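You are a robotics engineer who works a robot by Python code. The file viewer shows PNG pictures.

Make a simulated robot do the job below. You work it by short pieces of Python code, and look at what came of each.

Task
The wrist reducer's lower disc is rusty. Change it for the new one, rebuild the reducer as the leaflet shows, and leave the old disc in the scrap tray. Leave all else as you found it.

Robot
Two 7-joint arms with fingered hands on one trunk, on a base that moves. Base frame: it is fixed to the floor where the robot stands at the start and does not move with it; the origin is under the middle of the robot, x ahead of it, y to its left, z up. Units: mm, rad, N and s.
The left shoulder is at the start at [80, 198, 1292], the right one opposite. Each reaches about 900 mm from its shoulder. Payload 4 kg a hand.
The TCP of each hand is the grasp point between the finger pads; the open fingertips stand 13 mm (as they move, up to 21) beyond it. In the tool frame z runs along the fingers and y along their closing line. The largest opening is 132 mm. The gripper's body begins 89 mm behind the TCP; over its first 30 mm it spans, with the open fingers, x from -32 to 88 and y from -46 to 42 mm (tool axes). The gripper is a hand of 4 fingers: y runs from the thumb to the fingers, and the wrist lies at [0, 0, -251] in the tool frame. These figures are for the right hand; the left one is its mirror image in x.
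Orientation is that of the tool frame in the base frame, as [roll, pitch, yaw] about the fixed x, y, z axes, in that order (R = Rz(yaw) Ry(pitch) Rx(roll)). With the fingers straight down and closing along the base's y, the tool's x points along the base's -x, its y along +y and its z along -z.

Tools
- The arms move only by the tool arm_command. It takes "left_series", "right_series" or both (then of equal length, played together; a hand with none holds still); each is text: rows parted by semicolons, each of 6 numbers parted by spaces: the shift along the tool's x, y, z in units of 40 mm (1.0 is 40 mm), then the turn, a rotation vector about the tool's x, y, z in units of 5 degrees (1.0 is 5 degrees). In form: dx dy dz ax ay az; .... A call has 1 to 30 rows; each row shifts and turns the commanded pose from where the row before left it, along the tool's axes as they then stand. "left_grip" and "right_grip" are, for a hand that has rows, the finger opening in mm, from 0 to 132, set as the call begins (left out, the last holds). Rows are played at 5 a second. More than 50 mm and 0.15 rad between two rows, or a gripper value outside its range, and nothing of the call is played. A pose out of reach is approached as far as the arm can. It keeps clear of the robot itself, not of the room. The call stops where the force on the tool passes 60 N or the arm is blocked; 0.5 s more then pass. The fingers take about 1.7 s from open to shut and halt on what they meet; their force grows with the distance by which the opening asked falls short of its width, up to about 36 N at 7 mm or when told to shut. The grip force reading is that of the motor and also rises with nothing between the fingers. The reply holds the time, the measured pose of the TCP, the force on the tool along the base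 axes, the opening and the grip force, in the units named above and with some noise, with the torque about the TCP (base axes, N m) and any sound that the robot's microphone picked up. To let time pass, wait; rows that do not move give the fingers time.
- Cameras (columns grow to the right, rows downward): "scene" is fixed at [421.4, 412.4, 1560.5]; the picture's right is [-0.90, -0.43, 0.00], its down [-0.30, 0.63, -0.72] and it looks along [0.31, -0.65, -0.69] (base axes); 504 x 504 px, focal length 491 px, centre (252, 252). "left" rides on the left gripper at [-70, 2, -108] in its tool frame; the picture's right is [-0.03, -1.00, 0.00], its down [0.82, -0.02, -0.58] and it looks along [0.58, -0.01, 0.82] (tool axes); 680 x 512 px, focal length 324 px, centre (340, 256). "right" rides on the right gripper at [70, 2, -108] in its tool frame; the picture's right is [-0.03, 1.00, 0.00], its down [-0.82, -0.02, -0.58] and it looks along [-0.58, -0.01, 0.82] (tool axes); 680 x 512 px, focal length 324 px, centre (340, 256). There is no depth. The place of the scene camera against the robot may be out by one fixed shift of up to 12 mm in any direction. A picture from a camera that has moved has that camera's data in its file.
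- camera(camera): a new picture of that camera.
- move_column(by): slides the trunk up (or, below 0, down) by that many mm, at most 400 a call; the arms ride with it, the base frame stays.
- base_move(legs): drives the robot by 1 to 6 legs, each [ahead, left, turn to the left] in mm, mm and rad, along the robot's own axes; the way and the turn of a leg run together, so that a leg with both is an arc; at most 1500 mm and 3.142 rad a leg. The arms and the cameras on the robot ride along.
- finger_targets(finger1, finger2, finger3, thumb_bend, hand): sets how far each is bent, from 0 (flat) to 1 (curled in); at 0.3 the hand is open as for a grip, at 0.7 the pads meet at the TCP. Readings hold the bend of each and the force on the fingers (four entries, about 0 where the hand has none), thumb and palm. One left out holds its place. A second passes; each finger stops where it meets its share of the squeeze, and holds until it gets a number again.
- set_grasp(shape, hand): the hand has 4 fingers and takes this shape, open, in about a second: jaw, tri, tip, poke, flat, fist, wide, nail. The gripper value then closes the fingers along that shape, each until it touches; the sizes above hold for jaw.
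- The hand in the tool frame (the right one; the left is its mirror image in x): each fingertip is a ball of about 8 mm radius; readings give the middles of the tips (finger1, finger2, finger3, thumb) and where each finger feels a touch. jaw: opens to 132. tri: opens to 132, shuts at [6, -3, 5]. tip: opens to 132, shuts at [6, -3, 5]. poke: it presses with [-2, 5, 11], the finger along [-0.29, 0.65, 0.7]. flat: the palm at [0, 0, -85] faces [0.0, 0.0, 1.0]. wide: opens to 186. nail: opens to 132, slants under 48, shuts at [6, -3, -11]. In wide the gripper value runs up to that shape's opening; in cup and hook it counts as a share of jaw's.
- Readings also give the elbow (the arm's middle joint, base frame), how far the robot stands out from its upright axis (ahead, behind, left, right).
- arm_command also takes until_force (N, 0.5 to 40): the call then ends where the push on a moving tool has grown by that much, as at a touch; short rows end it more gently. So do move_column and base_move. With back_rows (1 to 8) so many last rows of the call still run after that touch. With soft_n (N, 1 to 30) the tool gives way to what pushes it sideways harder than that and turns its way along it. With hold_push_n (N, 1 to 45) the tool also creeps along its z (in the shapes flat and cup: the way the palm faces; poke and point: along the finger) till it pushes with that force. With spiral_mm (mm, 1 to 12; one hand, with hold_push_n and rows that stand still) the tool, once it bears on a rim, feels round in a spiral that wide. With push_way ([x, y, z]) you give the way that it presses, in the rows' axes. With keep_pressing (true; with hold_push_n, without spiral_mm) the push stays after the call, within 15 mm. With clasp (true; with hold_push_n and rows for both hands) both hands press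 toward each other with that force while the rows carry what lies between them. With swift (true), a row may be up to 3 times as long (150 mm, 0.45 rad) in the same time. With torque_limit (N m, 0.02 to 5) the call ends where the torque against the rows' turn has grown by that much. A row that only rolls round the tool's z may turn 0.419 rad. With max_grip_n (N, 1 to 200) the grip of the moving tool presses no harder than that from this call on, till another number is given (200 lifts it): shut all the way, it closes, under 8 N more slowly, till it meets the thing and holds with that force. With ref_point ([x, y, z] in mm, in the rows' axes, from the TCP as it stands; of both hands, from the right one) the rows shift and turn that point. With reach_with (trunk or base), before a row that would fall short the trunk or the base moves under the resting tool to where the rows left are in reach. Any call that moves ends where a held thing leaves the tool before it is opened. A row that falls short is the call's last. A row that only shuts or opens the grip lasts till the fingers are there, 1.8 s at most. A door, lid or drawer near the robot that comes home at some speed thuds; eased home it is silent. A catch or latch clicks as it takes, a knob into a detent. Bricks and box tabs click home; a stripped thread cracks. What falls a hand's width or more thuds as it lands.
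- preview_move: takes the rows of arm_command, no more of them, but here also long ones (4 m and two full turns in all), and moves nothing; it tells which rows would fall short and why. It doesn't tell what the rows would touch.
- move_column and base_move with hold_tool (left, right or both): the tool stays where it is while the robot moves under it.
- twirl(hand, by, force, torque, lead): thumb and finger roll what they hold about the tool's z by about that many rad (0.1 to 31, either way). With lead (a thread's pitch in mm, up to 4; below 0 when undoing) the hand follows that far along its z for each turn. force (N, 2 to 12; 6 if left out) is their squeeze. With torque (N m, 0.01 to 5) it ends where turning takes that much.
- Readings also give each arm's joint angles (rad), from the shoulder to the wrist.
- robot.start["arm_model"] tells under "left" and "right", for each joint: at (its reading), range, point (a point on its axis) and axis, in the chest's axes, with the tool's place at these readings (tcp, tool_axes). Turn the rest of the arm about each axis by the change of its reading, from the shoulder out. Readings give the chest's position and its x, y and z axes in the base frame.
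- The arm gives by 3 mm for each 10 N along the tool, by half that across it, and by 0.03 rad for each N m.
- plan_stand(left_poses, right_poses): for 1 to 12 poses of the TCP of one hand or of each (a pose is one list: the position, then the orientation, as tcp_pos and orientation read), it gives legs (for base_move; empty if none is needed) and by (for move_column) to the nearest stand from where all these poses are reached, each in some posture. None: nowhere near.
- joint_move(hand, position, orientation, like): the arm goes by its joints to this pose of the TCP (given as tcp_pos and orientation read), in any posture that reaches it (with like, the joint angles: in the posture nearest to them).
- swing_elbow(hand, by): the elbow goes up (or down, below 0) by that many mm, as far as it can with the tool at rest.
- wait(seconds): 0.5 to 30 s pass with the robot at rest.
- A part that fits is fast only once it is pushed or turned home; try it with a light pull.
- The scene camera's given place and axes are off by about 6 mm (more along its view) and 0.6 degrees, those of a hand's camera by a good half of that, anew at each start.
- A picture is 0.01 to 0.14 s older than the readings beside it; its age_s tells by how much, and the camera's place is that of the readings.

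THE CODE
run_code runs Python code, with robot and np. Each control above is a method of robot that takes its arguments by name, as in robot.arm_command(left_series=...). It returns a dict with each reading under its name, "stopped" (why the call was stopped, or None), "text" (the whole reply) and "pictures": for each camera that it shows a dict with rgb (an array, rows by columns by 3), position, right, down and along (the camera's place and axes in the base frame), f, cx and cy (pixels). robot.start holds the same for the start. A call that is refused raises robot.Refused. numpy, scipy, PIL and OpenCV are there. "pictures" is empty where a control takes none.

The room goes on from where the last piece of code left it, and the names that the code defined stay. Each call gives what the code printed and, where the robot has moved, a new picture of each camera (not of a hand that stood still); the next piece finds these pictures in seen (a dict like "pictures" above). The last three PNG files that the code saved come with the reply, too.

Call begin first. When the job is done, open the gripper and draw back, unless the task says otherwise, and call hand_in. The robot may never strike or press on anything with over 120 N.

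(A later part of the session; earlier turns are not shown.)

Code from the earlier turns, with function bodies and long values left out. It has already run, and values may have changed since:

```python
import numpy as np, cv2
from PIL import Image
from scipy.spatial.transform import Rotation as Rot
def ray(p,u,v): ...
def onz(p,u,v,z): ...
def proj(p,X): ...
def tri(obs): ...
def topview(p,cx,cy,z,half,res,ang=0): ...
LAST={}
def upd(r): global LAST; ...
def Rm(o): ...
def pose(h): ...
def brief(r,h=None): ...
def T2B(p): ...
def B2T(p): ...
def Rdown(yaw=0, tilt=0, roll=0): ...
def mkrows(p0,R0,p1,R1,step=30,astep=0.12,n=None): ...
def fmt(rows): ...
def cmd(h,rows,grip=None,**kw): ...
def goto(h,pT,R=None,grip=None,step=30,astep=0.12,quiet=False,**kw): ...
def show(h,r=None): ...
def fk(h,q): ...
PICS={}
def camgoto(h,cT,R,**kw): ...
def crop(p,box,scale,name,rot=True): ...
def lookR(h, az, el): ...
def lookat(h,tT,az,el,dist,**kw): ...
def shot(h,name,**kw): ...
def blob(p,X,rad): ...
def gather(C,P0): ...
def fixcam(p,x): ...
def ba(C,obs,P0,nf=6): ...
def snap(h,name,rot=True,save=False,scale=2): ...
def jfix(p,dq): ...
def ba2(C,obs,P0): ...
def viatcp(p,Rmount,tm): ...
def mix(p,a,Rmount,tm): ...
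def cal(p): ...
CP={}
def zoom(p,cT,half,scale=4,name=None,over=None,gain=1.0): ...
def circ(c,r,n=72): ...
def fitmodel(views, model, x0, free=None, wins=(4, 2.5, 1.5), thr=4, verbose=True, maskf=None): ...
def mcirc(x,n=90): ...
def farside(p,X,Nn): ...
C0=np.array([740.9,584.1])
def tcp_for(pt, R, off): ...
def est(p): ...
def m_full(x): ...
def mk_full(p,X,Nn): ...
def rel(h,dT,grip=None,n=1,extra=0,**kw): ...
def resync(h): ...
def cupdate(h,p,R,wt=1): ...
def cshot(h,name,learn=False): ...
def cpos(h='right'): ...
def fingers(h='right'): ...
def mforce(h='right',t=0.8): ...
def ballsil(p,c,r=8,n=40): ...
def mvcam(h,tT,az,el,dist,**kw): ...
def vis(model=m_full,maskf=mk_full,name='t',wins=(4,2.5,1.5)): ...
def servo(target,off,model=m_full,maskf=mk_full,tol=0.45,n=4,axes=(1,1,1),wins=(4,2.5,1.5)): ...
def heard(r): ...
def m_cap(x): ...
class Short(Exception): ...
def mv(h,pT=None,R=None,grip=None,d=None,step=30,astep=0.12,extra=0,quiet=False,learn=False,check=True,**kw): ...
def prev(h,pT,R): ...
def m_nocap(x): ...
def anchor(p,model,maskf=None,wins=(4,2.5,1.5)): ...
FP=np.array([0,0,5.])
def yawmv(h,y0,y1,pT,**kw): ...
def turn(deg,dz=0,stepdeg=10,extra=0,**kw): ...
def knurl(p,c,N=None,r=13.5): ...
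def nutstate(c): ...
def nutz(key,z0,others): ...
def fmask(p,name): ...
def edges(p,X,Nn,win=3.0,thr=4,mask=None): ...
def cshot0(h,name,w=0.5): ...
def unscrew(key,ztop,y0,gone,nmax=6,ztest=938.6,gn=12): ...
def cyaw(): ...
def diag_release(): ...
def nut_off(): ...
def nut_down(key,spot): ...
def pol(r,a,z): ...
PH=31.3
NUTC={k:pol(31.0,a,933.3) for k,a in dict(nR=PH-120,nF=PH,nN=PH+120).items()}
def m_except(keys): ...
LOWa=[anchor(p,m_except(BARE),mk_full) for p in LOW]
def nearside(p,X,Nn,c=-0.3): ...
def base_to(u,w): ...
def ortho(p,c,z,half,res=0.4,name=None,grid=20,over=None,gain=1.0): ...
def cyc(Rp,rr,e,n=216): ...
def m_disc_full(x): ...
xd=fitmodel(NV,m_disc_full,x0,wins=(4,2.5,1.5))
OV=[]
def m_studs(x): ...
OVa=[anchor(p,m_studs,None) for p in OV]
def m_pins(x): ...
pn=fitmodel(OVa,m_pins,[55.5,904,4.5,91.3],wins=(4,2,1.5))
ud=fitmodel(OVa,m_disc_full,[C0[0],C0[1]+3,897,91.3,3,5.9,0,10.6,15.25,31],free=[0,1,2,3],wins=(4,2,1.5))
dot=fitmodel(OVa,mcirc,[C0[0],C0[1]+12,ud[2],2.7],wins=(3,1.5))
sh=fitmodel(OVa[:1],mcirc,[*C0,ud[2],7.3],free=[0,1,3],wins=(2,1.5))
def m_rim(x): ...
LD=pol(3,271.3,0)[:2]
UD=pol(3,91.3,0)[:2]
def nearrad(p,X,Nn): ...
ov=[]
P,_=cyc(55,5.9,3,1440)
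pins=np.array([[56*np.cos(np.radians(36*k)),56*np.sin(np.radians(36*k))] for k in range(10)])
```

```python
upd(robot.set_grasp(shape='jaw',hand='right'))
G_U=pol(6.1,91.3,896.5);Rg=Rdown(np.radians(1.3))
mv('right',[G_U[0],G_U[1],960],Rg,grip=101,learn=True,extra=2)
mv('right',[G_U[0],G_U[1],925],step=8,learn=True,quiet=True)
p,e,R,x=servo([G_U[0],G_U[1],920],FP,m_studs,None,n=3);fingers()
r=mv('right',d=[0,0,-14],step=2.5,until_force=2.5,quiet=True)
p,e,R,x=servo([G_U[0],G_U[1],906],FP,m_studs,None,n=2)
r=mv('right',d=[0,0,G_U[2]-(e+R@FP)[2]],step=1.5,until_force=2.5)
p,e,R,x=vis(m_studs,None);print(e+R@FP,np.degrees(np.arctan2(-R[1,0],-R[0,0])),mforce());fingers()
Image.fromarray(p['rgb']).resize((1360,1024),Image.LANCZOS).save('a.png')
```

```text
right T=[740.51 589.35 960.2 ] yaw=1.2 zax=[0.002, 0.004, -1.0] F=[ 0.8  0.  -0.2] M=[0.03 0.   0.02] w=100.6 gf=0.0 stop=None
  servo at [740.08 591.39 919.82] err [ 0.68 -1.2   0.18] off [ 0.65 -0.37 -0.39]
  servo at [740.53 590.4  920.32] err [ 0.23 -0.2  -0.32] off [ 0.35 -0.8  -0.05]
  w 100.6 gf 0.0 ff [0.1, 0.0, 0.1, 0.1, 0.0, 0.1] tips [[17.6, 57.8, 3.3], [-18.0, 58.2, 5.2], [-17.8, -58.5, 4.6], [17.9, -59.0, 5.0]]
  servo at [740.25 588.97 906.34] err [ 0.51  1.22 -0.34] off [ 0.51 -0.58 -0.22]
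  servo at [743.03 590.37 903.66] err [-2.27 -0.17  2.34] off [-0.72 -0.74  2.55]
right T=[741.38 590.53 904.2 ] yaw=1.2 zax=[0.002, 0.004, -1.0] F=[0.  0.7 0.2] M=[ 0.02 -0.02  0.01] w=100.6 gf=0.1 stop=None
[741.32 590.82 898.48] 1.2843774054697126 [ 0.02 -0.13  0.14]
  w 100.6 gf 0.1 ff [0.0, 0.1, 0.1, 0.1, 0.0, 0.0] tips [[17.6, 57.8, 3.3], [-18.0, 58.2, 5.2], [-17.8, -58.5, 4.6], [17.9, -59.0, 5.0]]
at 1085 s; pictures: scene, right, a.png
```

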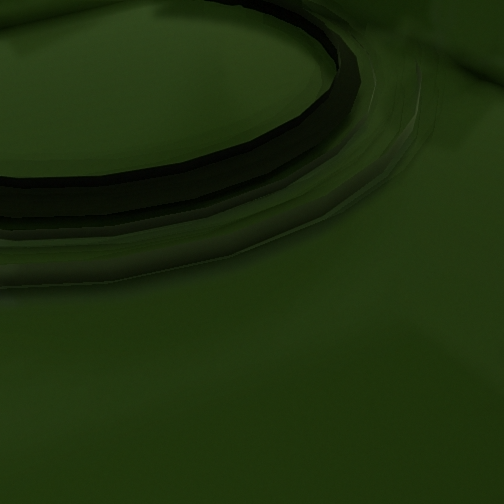

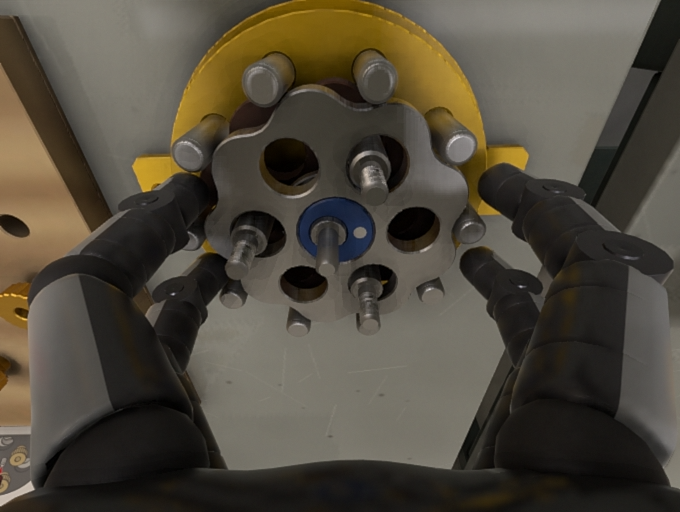

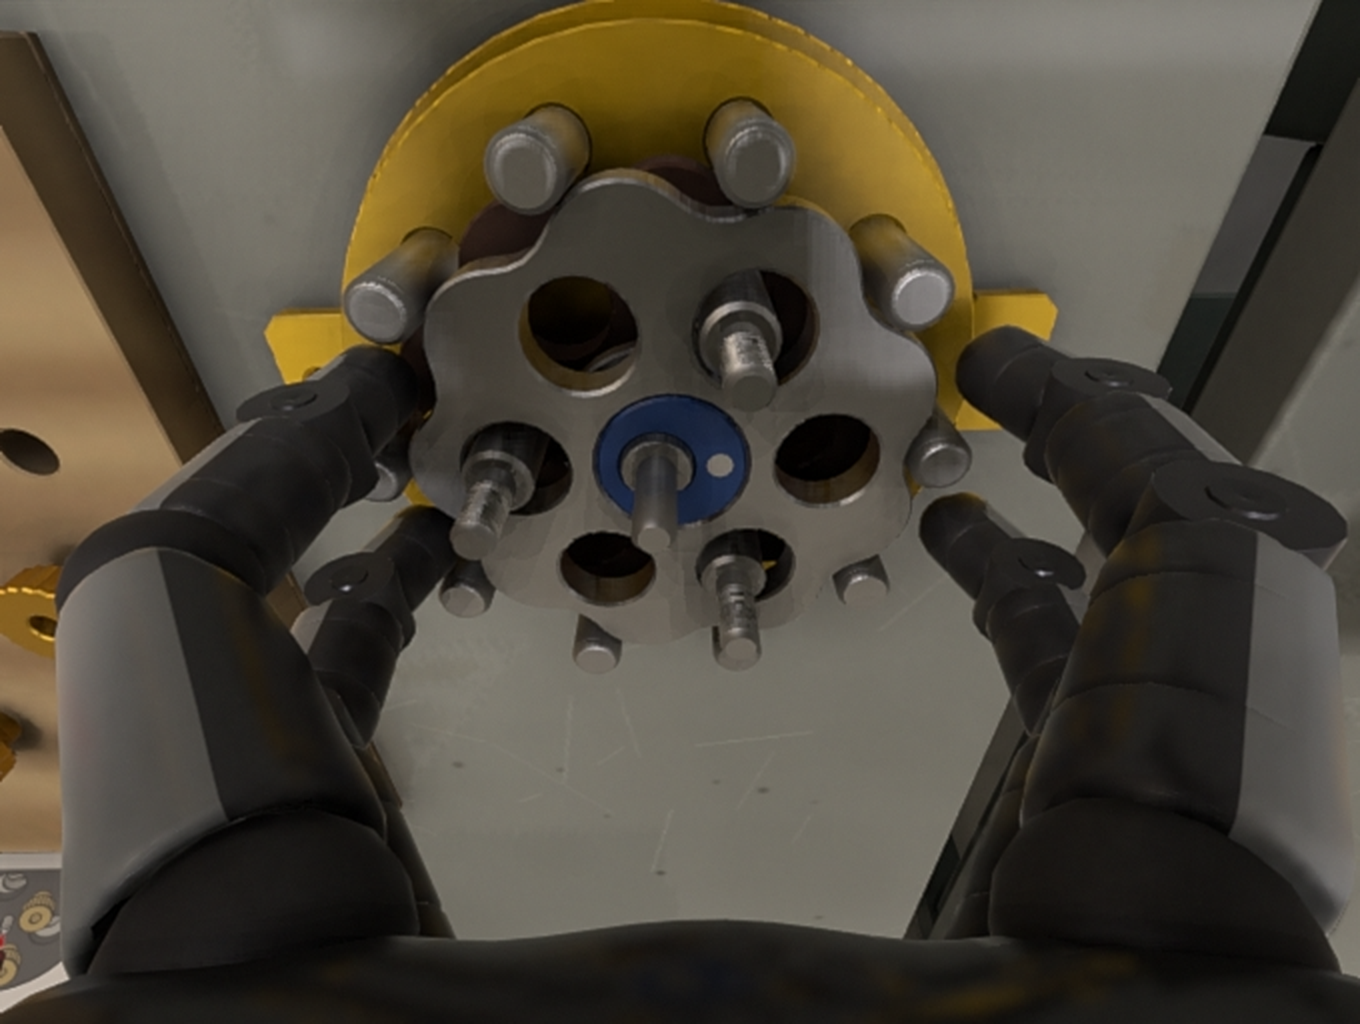

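```python
PINT=[]
for k in range(10):
    f=fitmodel(OVa,mcirc,[*pol(56.1,91.35+36*k,903.4),4.75],free=[0,1],wins=(2.5,1.5),verbose=False);PINT.append(f)
print(np.array([f[:2]-pol(56,91.3+36*k,0)[:2] for k,f in enumerate(PINT)]).T)
def m_ref(x):
    parts=[mcirc([*C0,870.35,71.15],120),mcirc([*C0,924.34,2.9],24)]+[mcirc([*NUTC[k][:2],925.0,3.03],24) for k in NUTC]+[mcirc([*pol(86.58,a,856.7),4.4],30) for a in(PH+60,PH+240)]+[mcirc(f,16) for f in PINT]
    return np.vstack([a for a,b in parts])+x[:3],np.vstack([b for a,b in parts])
def mk_ref(p,X,Nn):
    m=np.ones(len(X),bool);m[:120]=nearside(p,X,Nn,0.1)[:120];return m
for q in OV: print(fitmodel([q],m_ref,[0,0,0],maskf=mk_ref,verbose=False),fitmodel([q],m_studs,[0,0,0],verbose=False))
p,e,R,x=vis(m_ref,mk_ref);print(e+R@FP,x)
d=G_U-(e+R@FP);print(d)
r=mv('right',d=d,step=1,until_force=2.5,quiet=True)
r=mv('right',grip=78,extra=4,max_grip_n=12);fingers();print(mforce())
p,e,R,x=vis(m_ref,mk_ref,name='ud_grip');print(e+R@FP);ims=[zoom(p,[*C0,900],150,2)]
for i in range(4):
    r=mv('right',d=[0,0,1.5],quiet=True);print(mforce(t=0.5))
p,e,R,x=vis(m_ref,mk_ref);print(e+R@FP);fingers()
zoom(p,[*C0,900],150,4,'a',over=[(m_ref(x)[0],(0,255,0))]);
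```

```text
[[-0.21 -0.23 -0.23 -0.31 -0.12 -0.14 -0.02 -0.07  0.    0.05]
 [ 0.17  0.1  -0.17 -0.07 -0.2  -0.14 -0.01  0.06  0.16  0.19]]
[ 1.08  0.2  -0.86] [ 0.95  0.29 -1.28]
[ 0.5  -0.55 -0.6 ] [ 0.43 -0.58 -0.46]
[0.74 0.19 0.53] [0.78 0.18 0.6 ]
[ 0.42 -1.47  0.01] [ 0.45 -1.55 -0.02]
[741.33 590.83 898.43] [ 0.58 -0.15 -0.1 ]
[-0.57 -0.63 -1.93]
right T=[740.5  589.12 902.7 ] yaw=1.2 zax=[0.002, 0.002, -1.0] F=[0.5 1.1 1.4] M=[-0.06  0.01 -0.01] w=88.5 gf=11.9 stop=None
  w 88.5 gf 11.9 ff [8.7, 9.3, 8.7, 0.1, 8.4, 0.1] tips [[17.7, 52.1, 5.7], [-17.9, 51.7, 5.8], [-17.7, -51.1, 6.2], [18.0, -52.4, 5.4]]
[-0.05  0.93  0.88]
[740.02 590.45 897.19]
[-0.01  1.7  -2.37]
[ 0.59  1.1  -4.65]
[-0.36  1.71 -4.53]
[-0.4   1.51 -4.22]
[740.65 590.18 900.97]
  w 86.0 gf 12.0 ff [8.3, 8.6, 8.0, 0.0, 6.7, 0.0] tips [[18.1, 50.5, 5.8], [-17.4, 49.5, 5.3], [-18.1, -50.1, 6.5], [18.0, -48.9, 5.2]]
at 1094 s; pictures: scene, right, a.png
```

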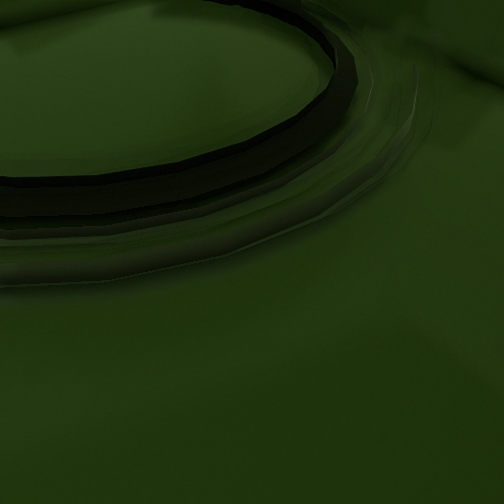

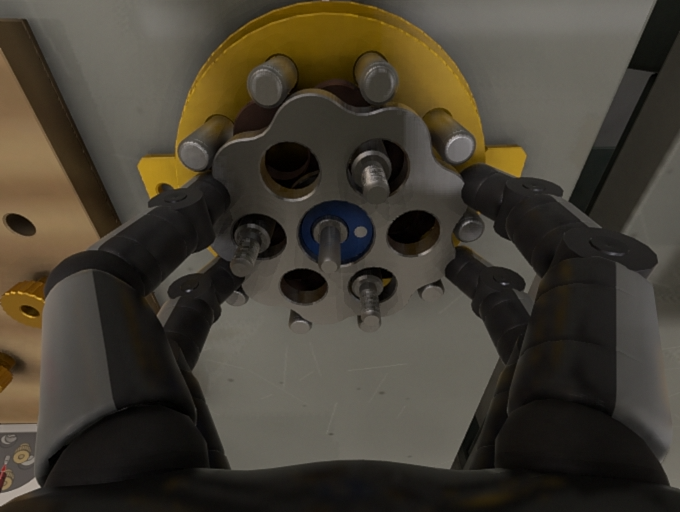

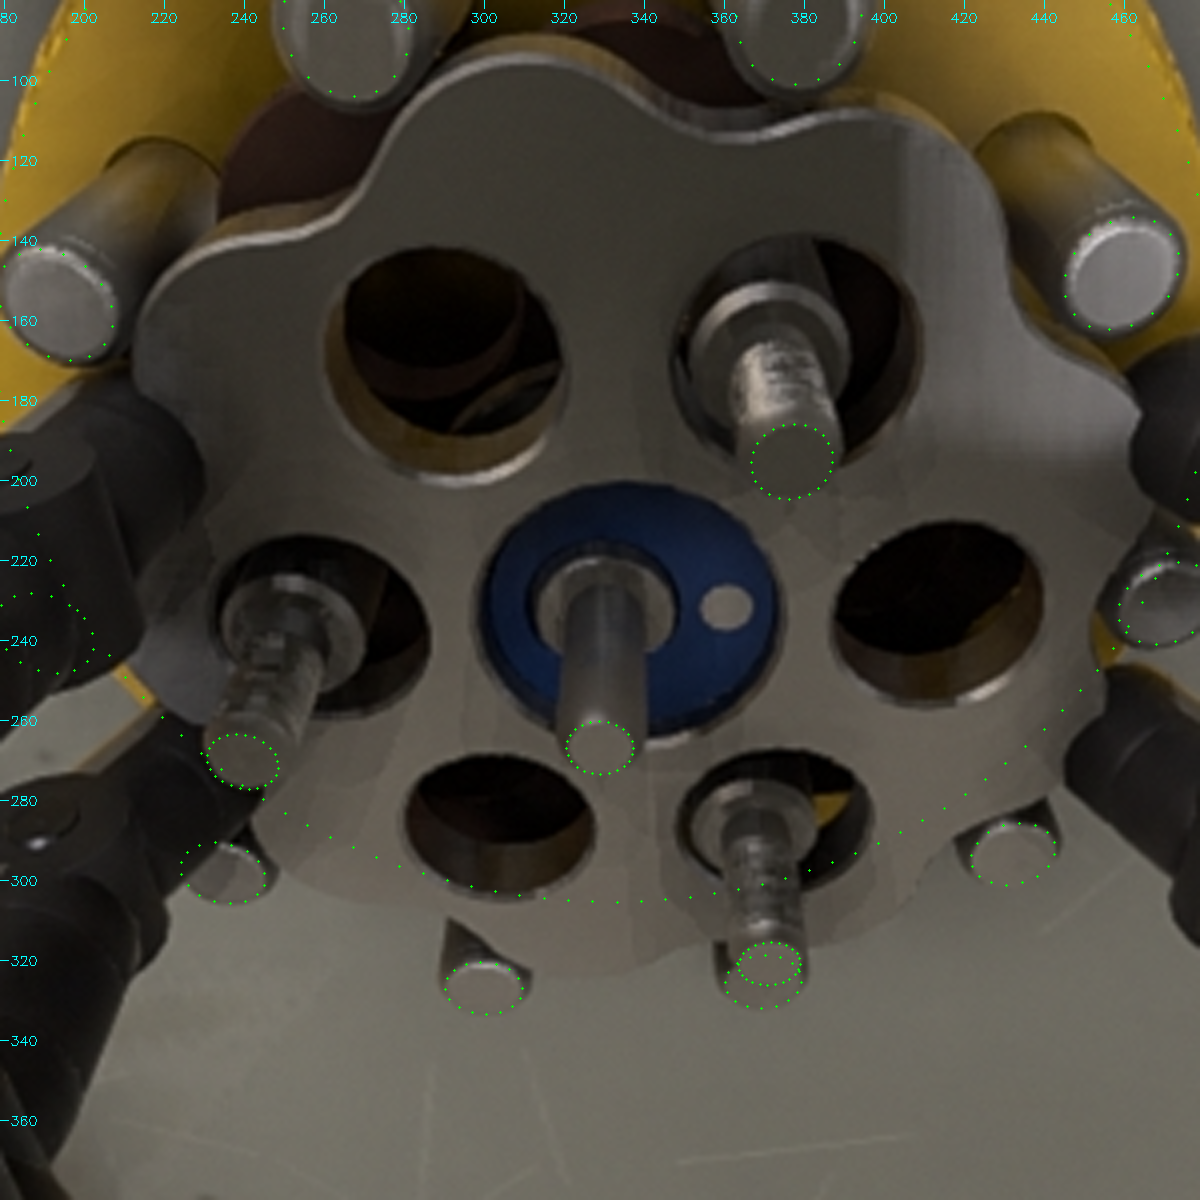

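```python
def m_disc(x):  # cx,cy,z,phase,tiltx,tilty (deg)
    X,Nn=m_disc_full([0,0,0,x[3],3,5.9,0,10.6,15.25,31])
    if len(x)>4: X=X@Rot.from_rotvec(np.radians([x[4],x[5],0])).as_matrix().T
    return X+x[:3],Nn
def anch(p): q=dict(p);q['position']=p['position']-p['off'];return q
f=fitmodel([anch(p)],m_disc,[*UD,902,91.3,0,0]);
f0=fitmodel([anch(CP['ud_grip'])],m_disc,[*UD,900.7,91.3,0,0]);
mv('right',d=[0,0,-4.5],step=1,quiet=True);print(mforce())
mv('right',grip=100,extra=2,quiet=True)
p,e,R,x=vis(m_ref,mk_ref);print(e+R@FP);d=np.array([G_U[0],G_U[1],895.2])-(e+R@FP);print(d)
r=mv('right',d=d,step=1,until_force=2.5,quiet=True)
p,e,R,x=vis(m_ref,mk_ref);print(e+R@FP,mforce())
r=mv('right',grip=70,extra=4,max_grip_n=22);fingers();print(mforce())
p,e,R,x=vis(m_ref,mk_ref,name='ud_grip');print(e+R@FP);f0=fitmodel([anch(p)],m_disc,[*UD,900.7,91.3,0,0])
for i in range(4):
    r=mv('right',d=[0,0,1.5],quiet=True);print(mforce(t=0.5),LAST['right_width'])
p,e,R,x=vis(m_ref,mk_ref);print(e+R@FP);fingers();f=fitmodel([anch(p)],m_disc,[*UD,904,91.3,0,0])
zoom(anch(p),[*C0,900],150,4,'a',over=[(m_disc(f)[0],(0,255,0))]);
```

```text
fit [740.84 586.59 903.57  91.24   0.47  -0.07] n [321] of 480 med|r| 0.32
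fit [740.52 587.   900.51  91.18   0.19  -0.22] n [315] of 480 med|r| 0.41
[ 0.28  1.43 -3.16]
[740.37 589.77 898.84]
[ 0.4   0.42 -3.64]
[740.2  590.58 894.13] [ 0.17 -0.26  0.  ]
right T=[740.72 591.   899.9 ] yaw=1.3 zax=[0.004, -0.002, -1.0] F=[-1.3  1.1  2.2] M=[-0.13 -0.03  0.  ] w=79.4 gf=22.0 stop=None
  w 79.4 gf 22.0 ff [17.7, 18.0, 18.8, 0.0, 17.2, 0.0] tips [[18.1, 46.5, 4.9], [-18.2, 46.6, 5.3], [-17.8, -49.8, 5.0], [19.2, -49.5, 4.7]]
[-1.07  1.39  2.27]
[740.28 591.38 894.66]
fit [741.29 586.69 900.34  89.83   0.11  -0.23] n [299] of 480 med|r| 0.34
[-0.79  1.62 -0.47] 79.3
[-0.64  1.84 -4.  ] 79.3
[-1.63  2.23 -4.81] 79.3
[-1.76  2.85 -4.59] 79.3
[740.2  590.91 898.53]
  w 79.3 gf 22.6 ff [19.1, 18.7, 18.0, 0.0, 16.3, 0.1] tips [[18.1, 46.5, 4.9], [-18.2, 46.6, 5.3], [-17.8, -48.3, 4.5], [18.7, -47.6, 6.0]]
fit [741.07 586.42 903.93  89.82   0.35   0.09] n [320] of 480 med|r| 0.29
at 1108 s; pictures: scene, right, a.png
```

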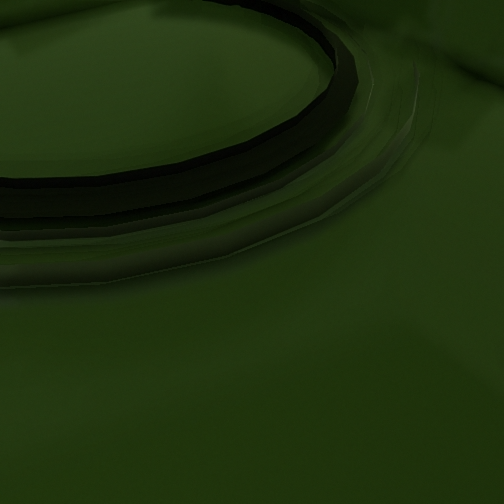

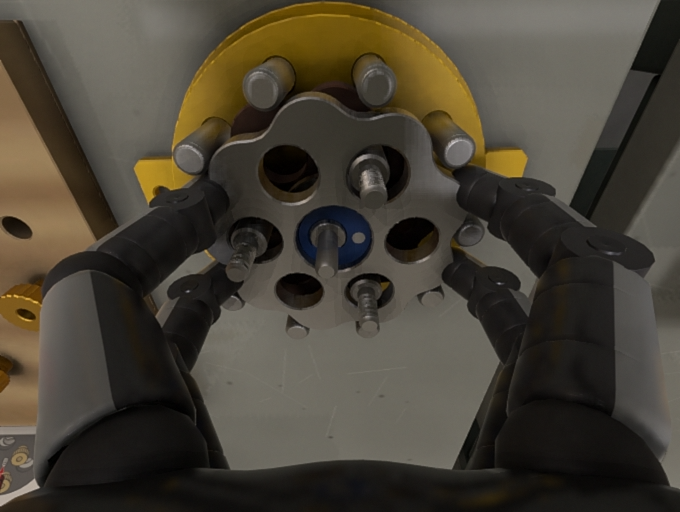

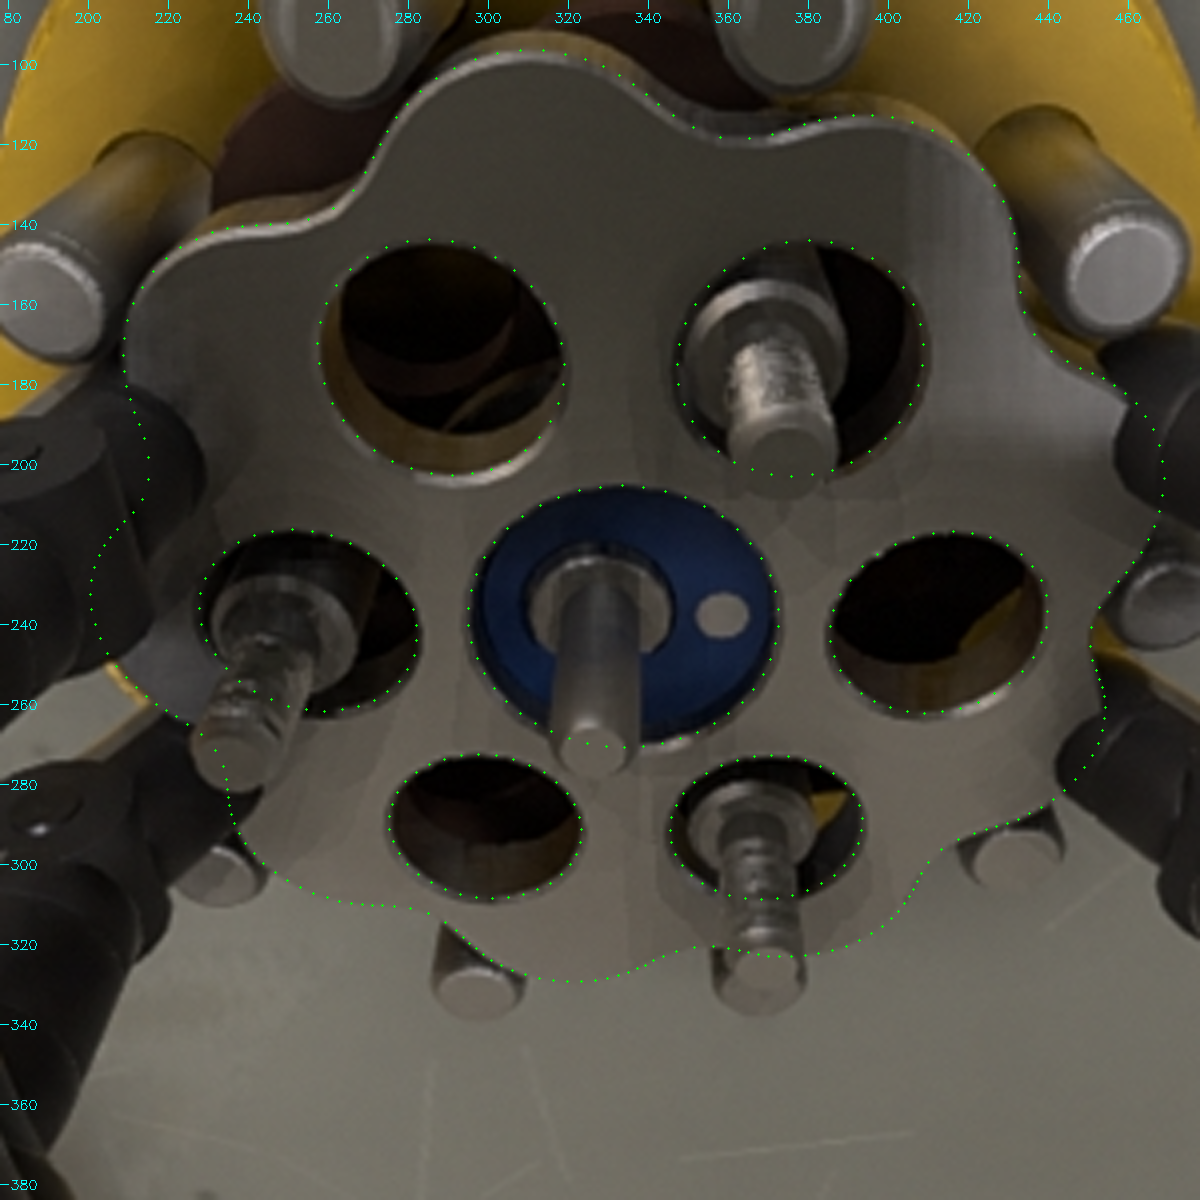

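```python
mv('right',d=[-0.4,0.7,1.0],quiet=True);print(mforce(t=0.5))
r=mv('right',d=[0,0,10],step=1.2,until_force=4);print(mforce(t=0.5));assert not r['stopped']
p,e,R,x=vis(m_ref,mk_ref);print(e+R@FP);f=fitmodel([anch(p)],m_disc,[*UD,915,90,0,0]);a=zoom(anch(p),[*C0,905],150,3)
r=mv('right',d=[0,0,25],step=2,until_force=4);print(mforce(t=0.5));assert not r['stopped']
r=mv('right',d=[0,0,50],step=8);fingers()
p=cshot('right','ud_up',True);e,R=est(PICS['ud_up']);f=fitmodel([p],m_disc,[*(e+R@[0,-3.5,0]),90,0,0],wins=(6,3,1.5));print('in hand',R.T@(f[:3]-e))
UDH=R.T@(f[:3]-e)
Image.fromarray(a).save('a.png')
q=cshot('left','t2');zoom(q,[*C0,915],100,5,'b',gain=1.3);
```

```text
[-0.39  1.19 -4.3 ]
right T=[740.17 590.07 917.2 ] yaw=1.5 zax=[-0.002, -0.002, -1.0] F=[-1.1 -0.3 -3.6] M=[-0.   -0.02 -0.03] w=79.5 gf=22.2 stop=None
[ 0.07  0.44 -3.78]
[739.81 591.61 912.14]
fit [740.83 586.98 917.44  89.81   0.39   0.34] n [339] of 480 med|r| 0.34
right T=[741.92 590.56 942.6 ] yaw=1.3 zax=[0.001, 0.001, -1.0] F=[-0.3  0.8 -4.2] M=[ 0.02  0.01 -0.02] w=79.5 gf=22.0 stop=None
[ 0.01 -0.12 -3.68]
right T=[739.87 590.93 990.4 ] yaw=1.4 zax=[0.001, -0.002, -1.0] F=[-0.7  0.5 -3.6] M=[0.03 0.   0.  ] w=79.6 gf=21.9 stop=None
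  w 79.6 gf 21.9 ff [17.5, 18.9, 18.2, 0.1, 17.4, 0.1] tips [[18.1, 46.5, 4.9], [-18.2, 46.6, 5.3], [-18.4, -49.6, 6.4], [17.8, -49.3, 6.1]]
fit [742.06 586.83 990.05  89.95   0.37   0.05] n [289] of 480 med|r| 0.33
in hand [-1.53 -4.62  0.19]
at 1118 s; pictures: scene, right, a.png, b.png
```

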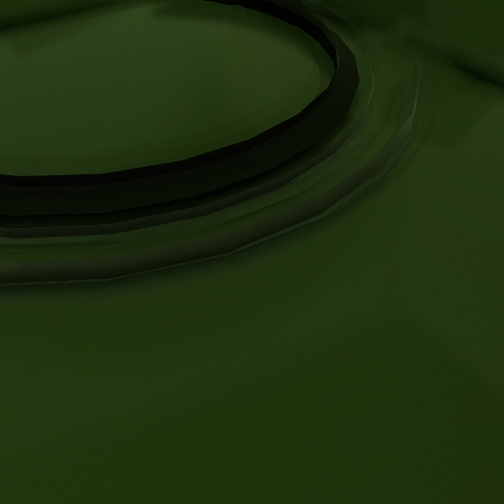

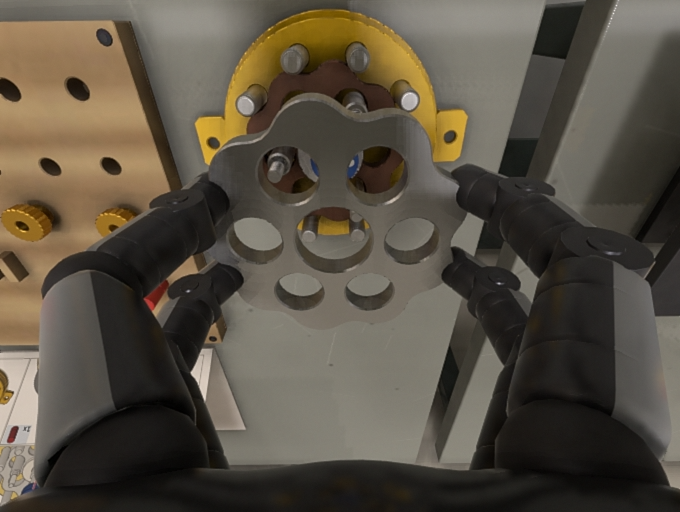

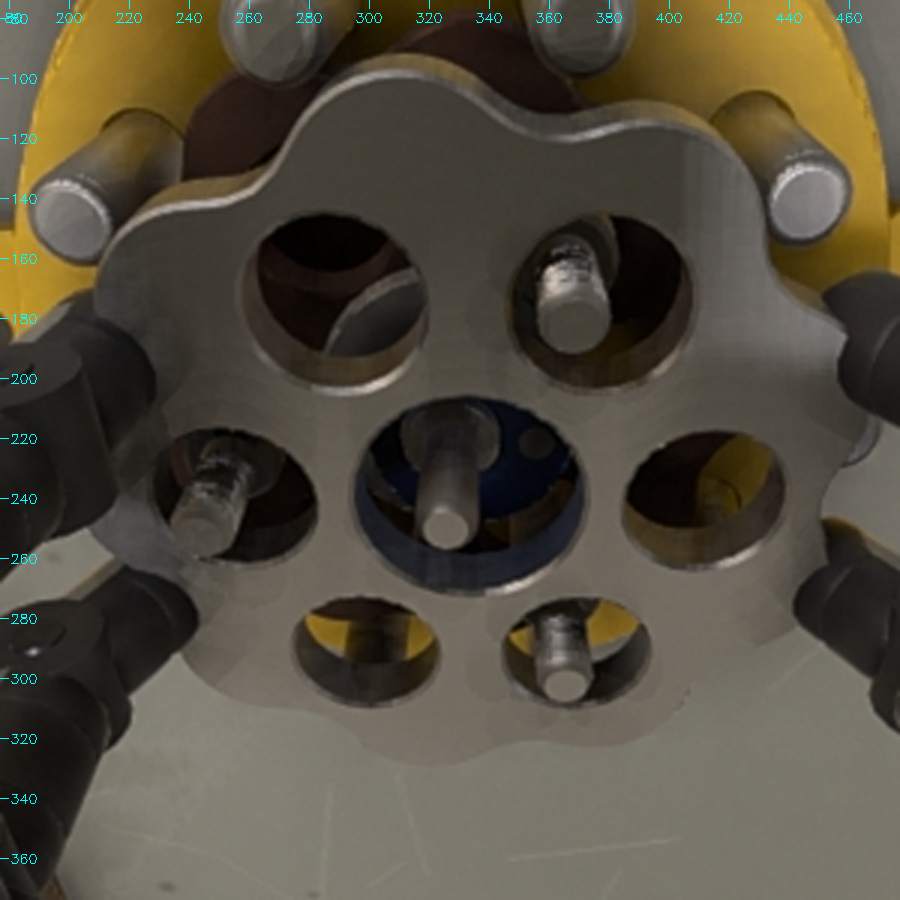

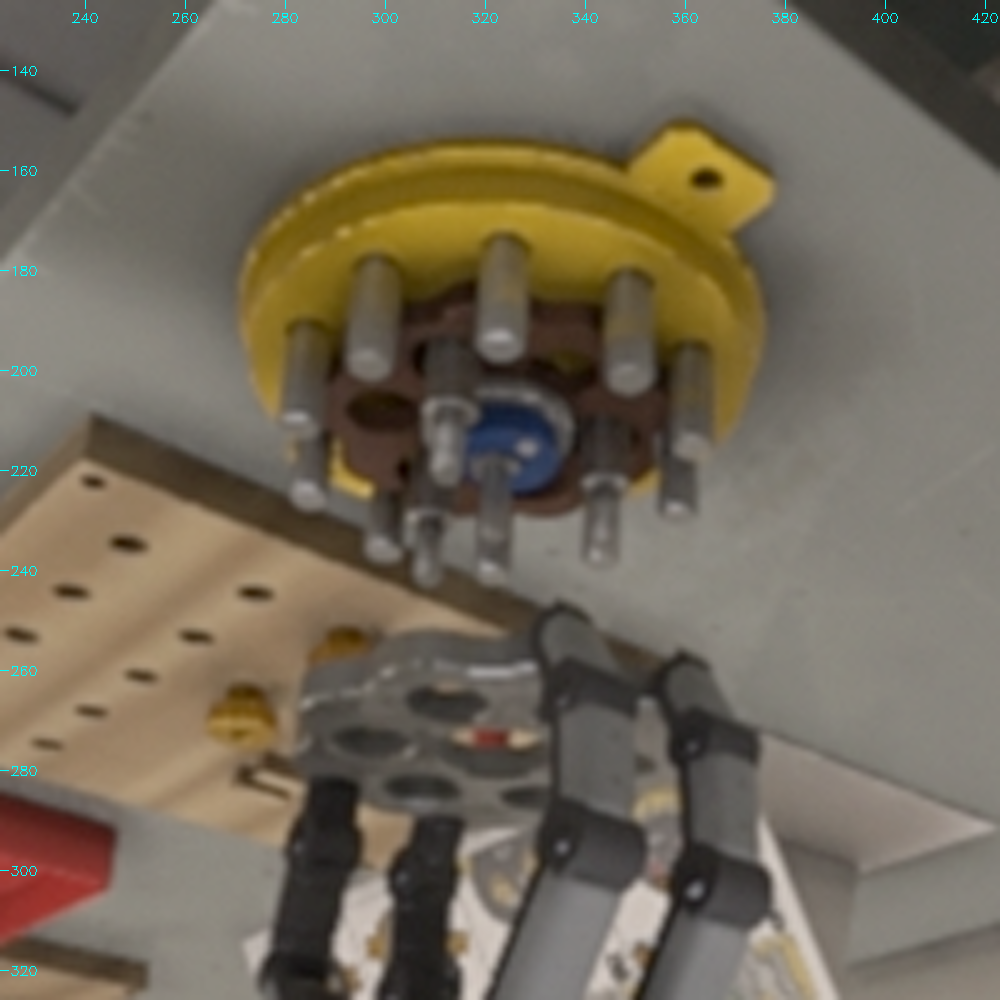

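```python
base_to(248,-30);fingers()
def put_on_rails(spot,H,ztop=891.8,R=None):
    R=Rdown(np.radians(1.3)) if R is None else R
    t=tcp_for([*spot,ztop],R,H)
    mv('right',[t[0],t[1],975],R,step=15,quiet=True)
    mv('right',t+[0,0,14],step=10,learn=True)
    r=mv('right',d=[0,0,-20],step=1.2,until_force=3.0,quiet=True)
    for i in range(6):
        f=mforce(t=0.5);print(f,cpos())
        if f[2]>-0.3: break
        mv('right',d=[0,0,-0.7],quiet=True)
put_on_rails([749,-294.5],UDH)
p=cshot('right','ud_down',True)
```

```text
base None [] [ 241.76  -24.01 1423.2 ] [207.4, -123.5, -0.461]
  w 79.6 gf 22.2 ff [17.4, 18.9, 18.3, 0.0, 17.3, 0.0] tips [[18.1, 46.5, 4.9], [-18.2, 46.6, 5.3], [-18.4, -49.6, 6.4], [17.8, -49.3, 6.1]]
right T=[ 747.63 -289.75  906.4 ] yaw=1.2 zax=[0.002, -0.002, -1.0] F=[-0.8  1.  -3.8] M=[0.03 0.05 0.02] w=79.4 gf=21.7 stop=None
  STOP: stopped in row 15 (right hand): the force on the tool changed by as much as was asked; the commanded pose now 
[-0.08  0.21 -3.08] [ 747.34 -288.37  891.19]
[ 0.04  0.16 -1.67] [ 747.34 -288.37  890.49]
[ 0.75  0.51 -0.62] [ 747.34 -288.37  889.79]
[0.65 0.69 1.59] [ 747.34 -288.37  889.09]
at 1140 s; pictures: scene, right, left
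```

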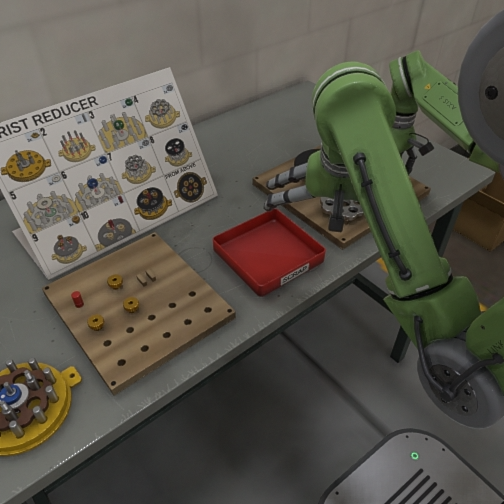

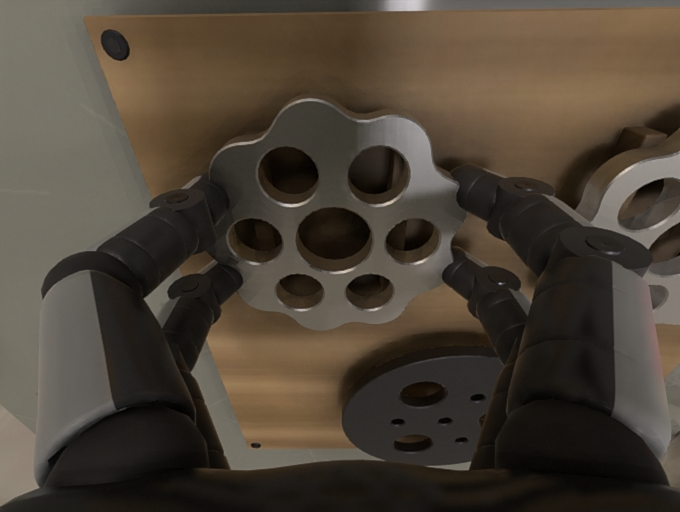

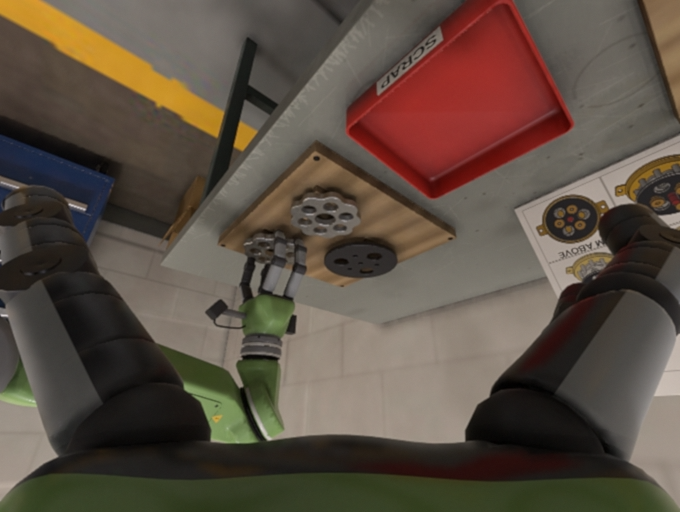

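```python
mv('right',d=[0,0,0.5],quiet=True)
mv('right',grip=104,extra=3,quiet=True);fingers()
mv('right',d=[0,0,30],step=6,quiet=True);p=cshot('right','ud_st',True)
UDS=fitmodel([p],m_disc,[749,-293,891.8,90],free=[0,1,3],wins=(6,3,1.5))
mv('right',d=[0,0,70],grip=130,quiet=True)
mv('right',[740,-135,1000],Rdown(0),quiet=True)
base_to(245,190)
pt=cshot('right','tray',True)
ortho(pt,[760,60],884,130,0.35,'a')
base_to(245,693)
OV2=[]
for az,el,d in[(0,88,175),(0,45,180),(-70,40,185),(50,40,185)]:
    r=mvcam('right',[*C0,890],az,el,d,learn=True,quiet=True)
    if r: OV2.append(anchor(cshot('right','open2_%d_%d'%(az,el),True),m_ref,mk_ref))
for n,p in zip('bc',OV2): zoom(p,[*C0,890],140,4,n,gain=1.2)
```

```text
w 105.3 gf 0.0 ff [0.0, 0.0, 0.1, 0.1, 0.0, 0.0] tips [[18.2, 59.6, 6.0], [-17.8, 59.3, 5.9], [-18.1, -60.4, 6.1], [18.6, -59.8, 6.5]]
fit [ 749.23 -293.37  891.8    89.63] n [443] of 480 med|r| 0.32
base None [] [ 242.7   191.63 1422.8 ] [297.3, 72.7, -0.443]
base None [] [ 243.97  684.29 1422.6 ] [511.2, 511.6, -0.438]
anchor [-0.03 -0.5  -1.06]
anchor [-0.16 -0.44 -0.24]
anchor [ 0.21 -1.52 -0.17]
anchor [ 0.35 -0.49  0.81]
at 1176 s; pictures: scene, right, left, a.png, b.png, c.png
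```

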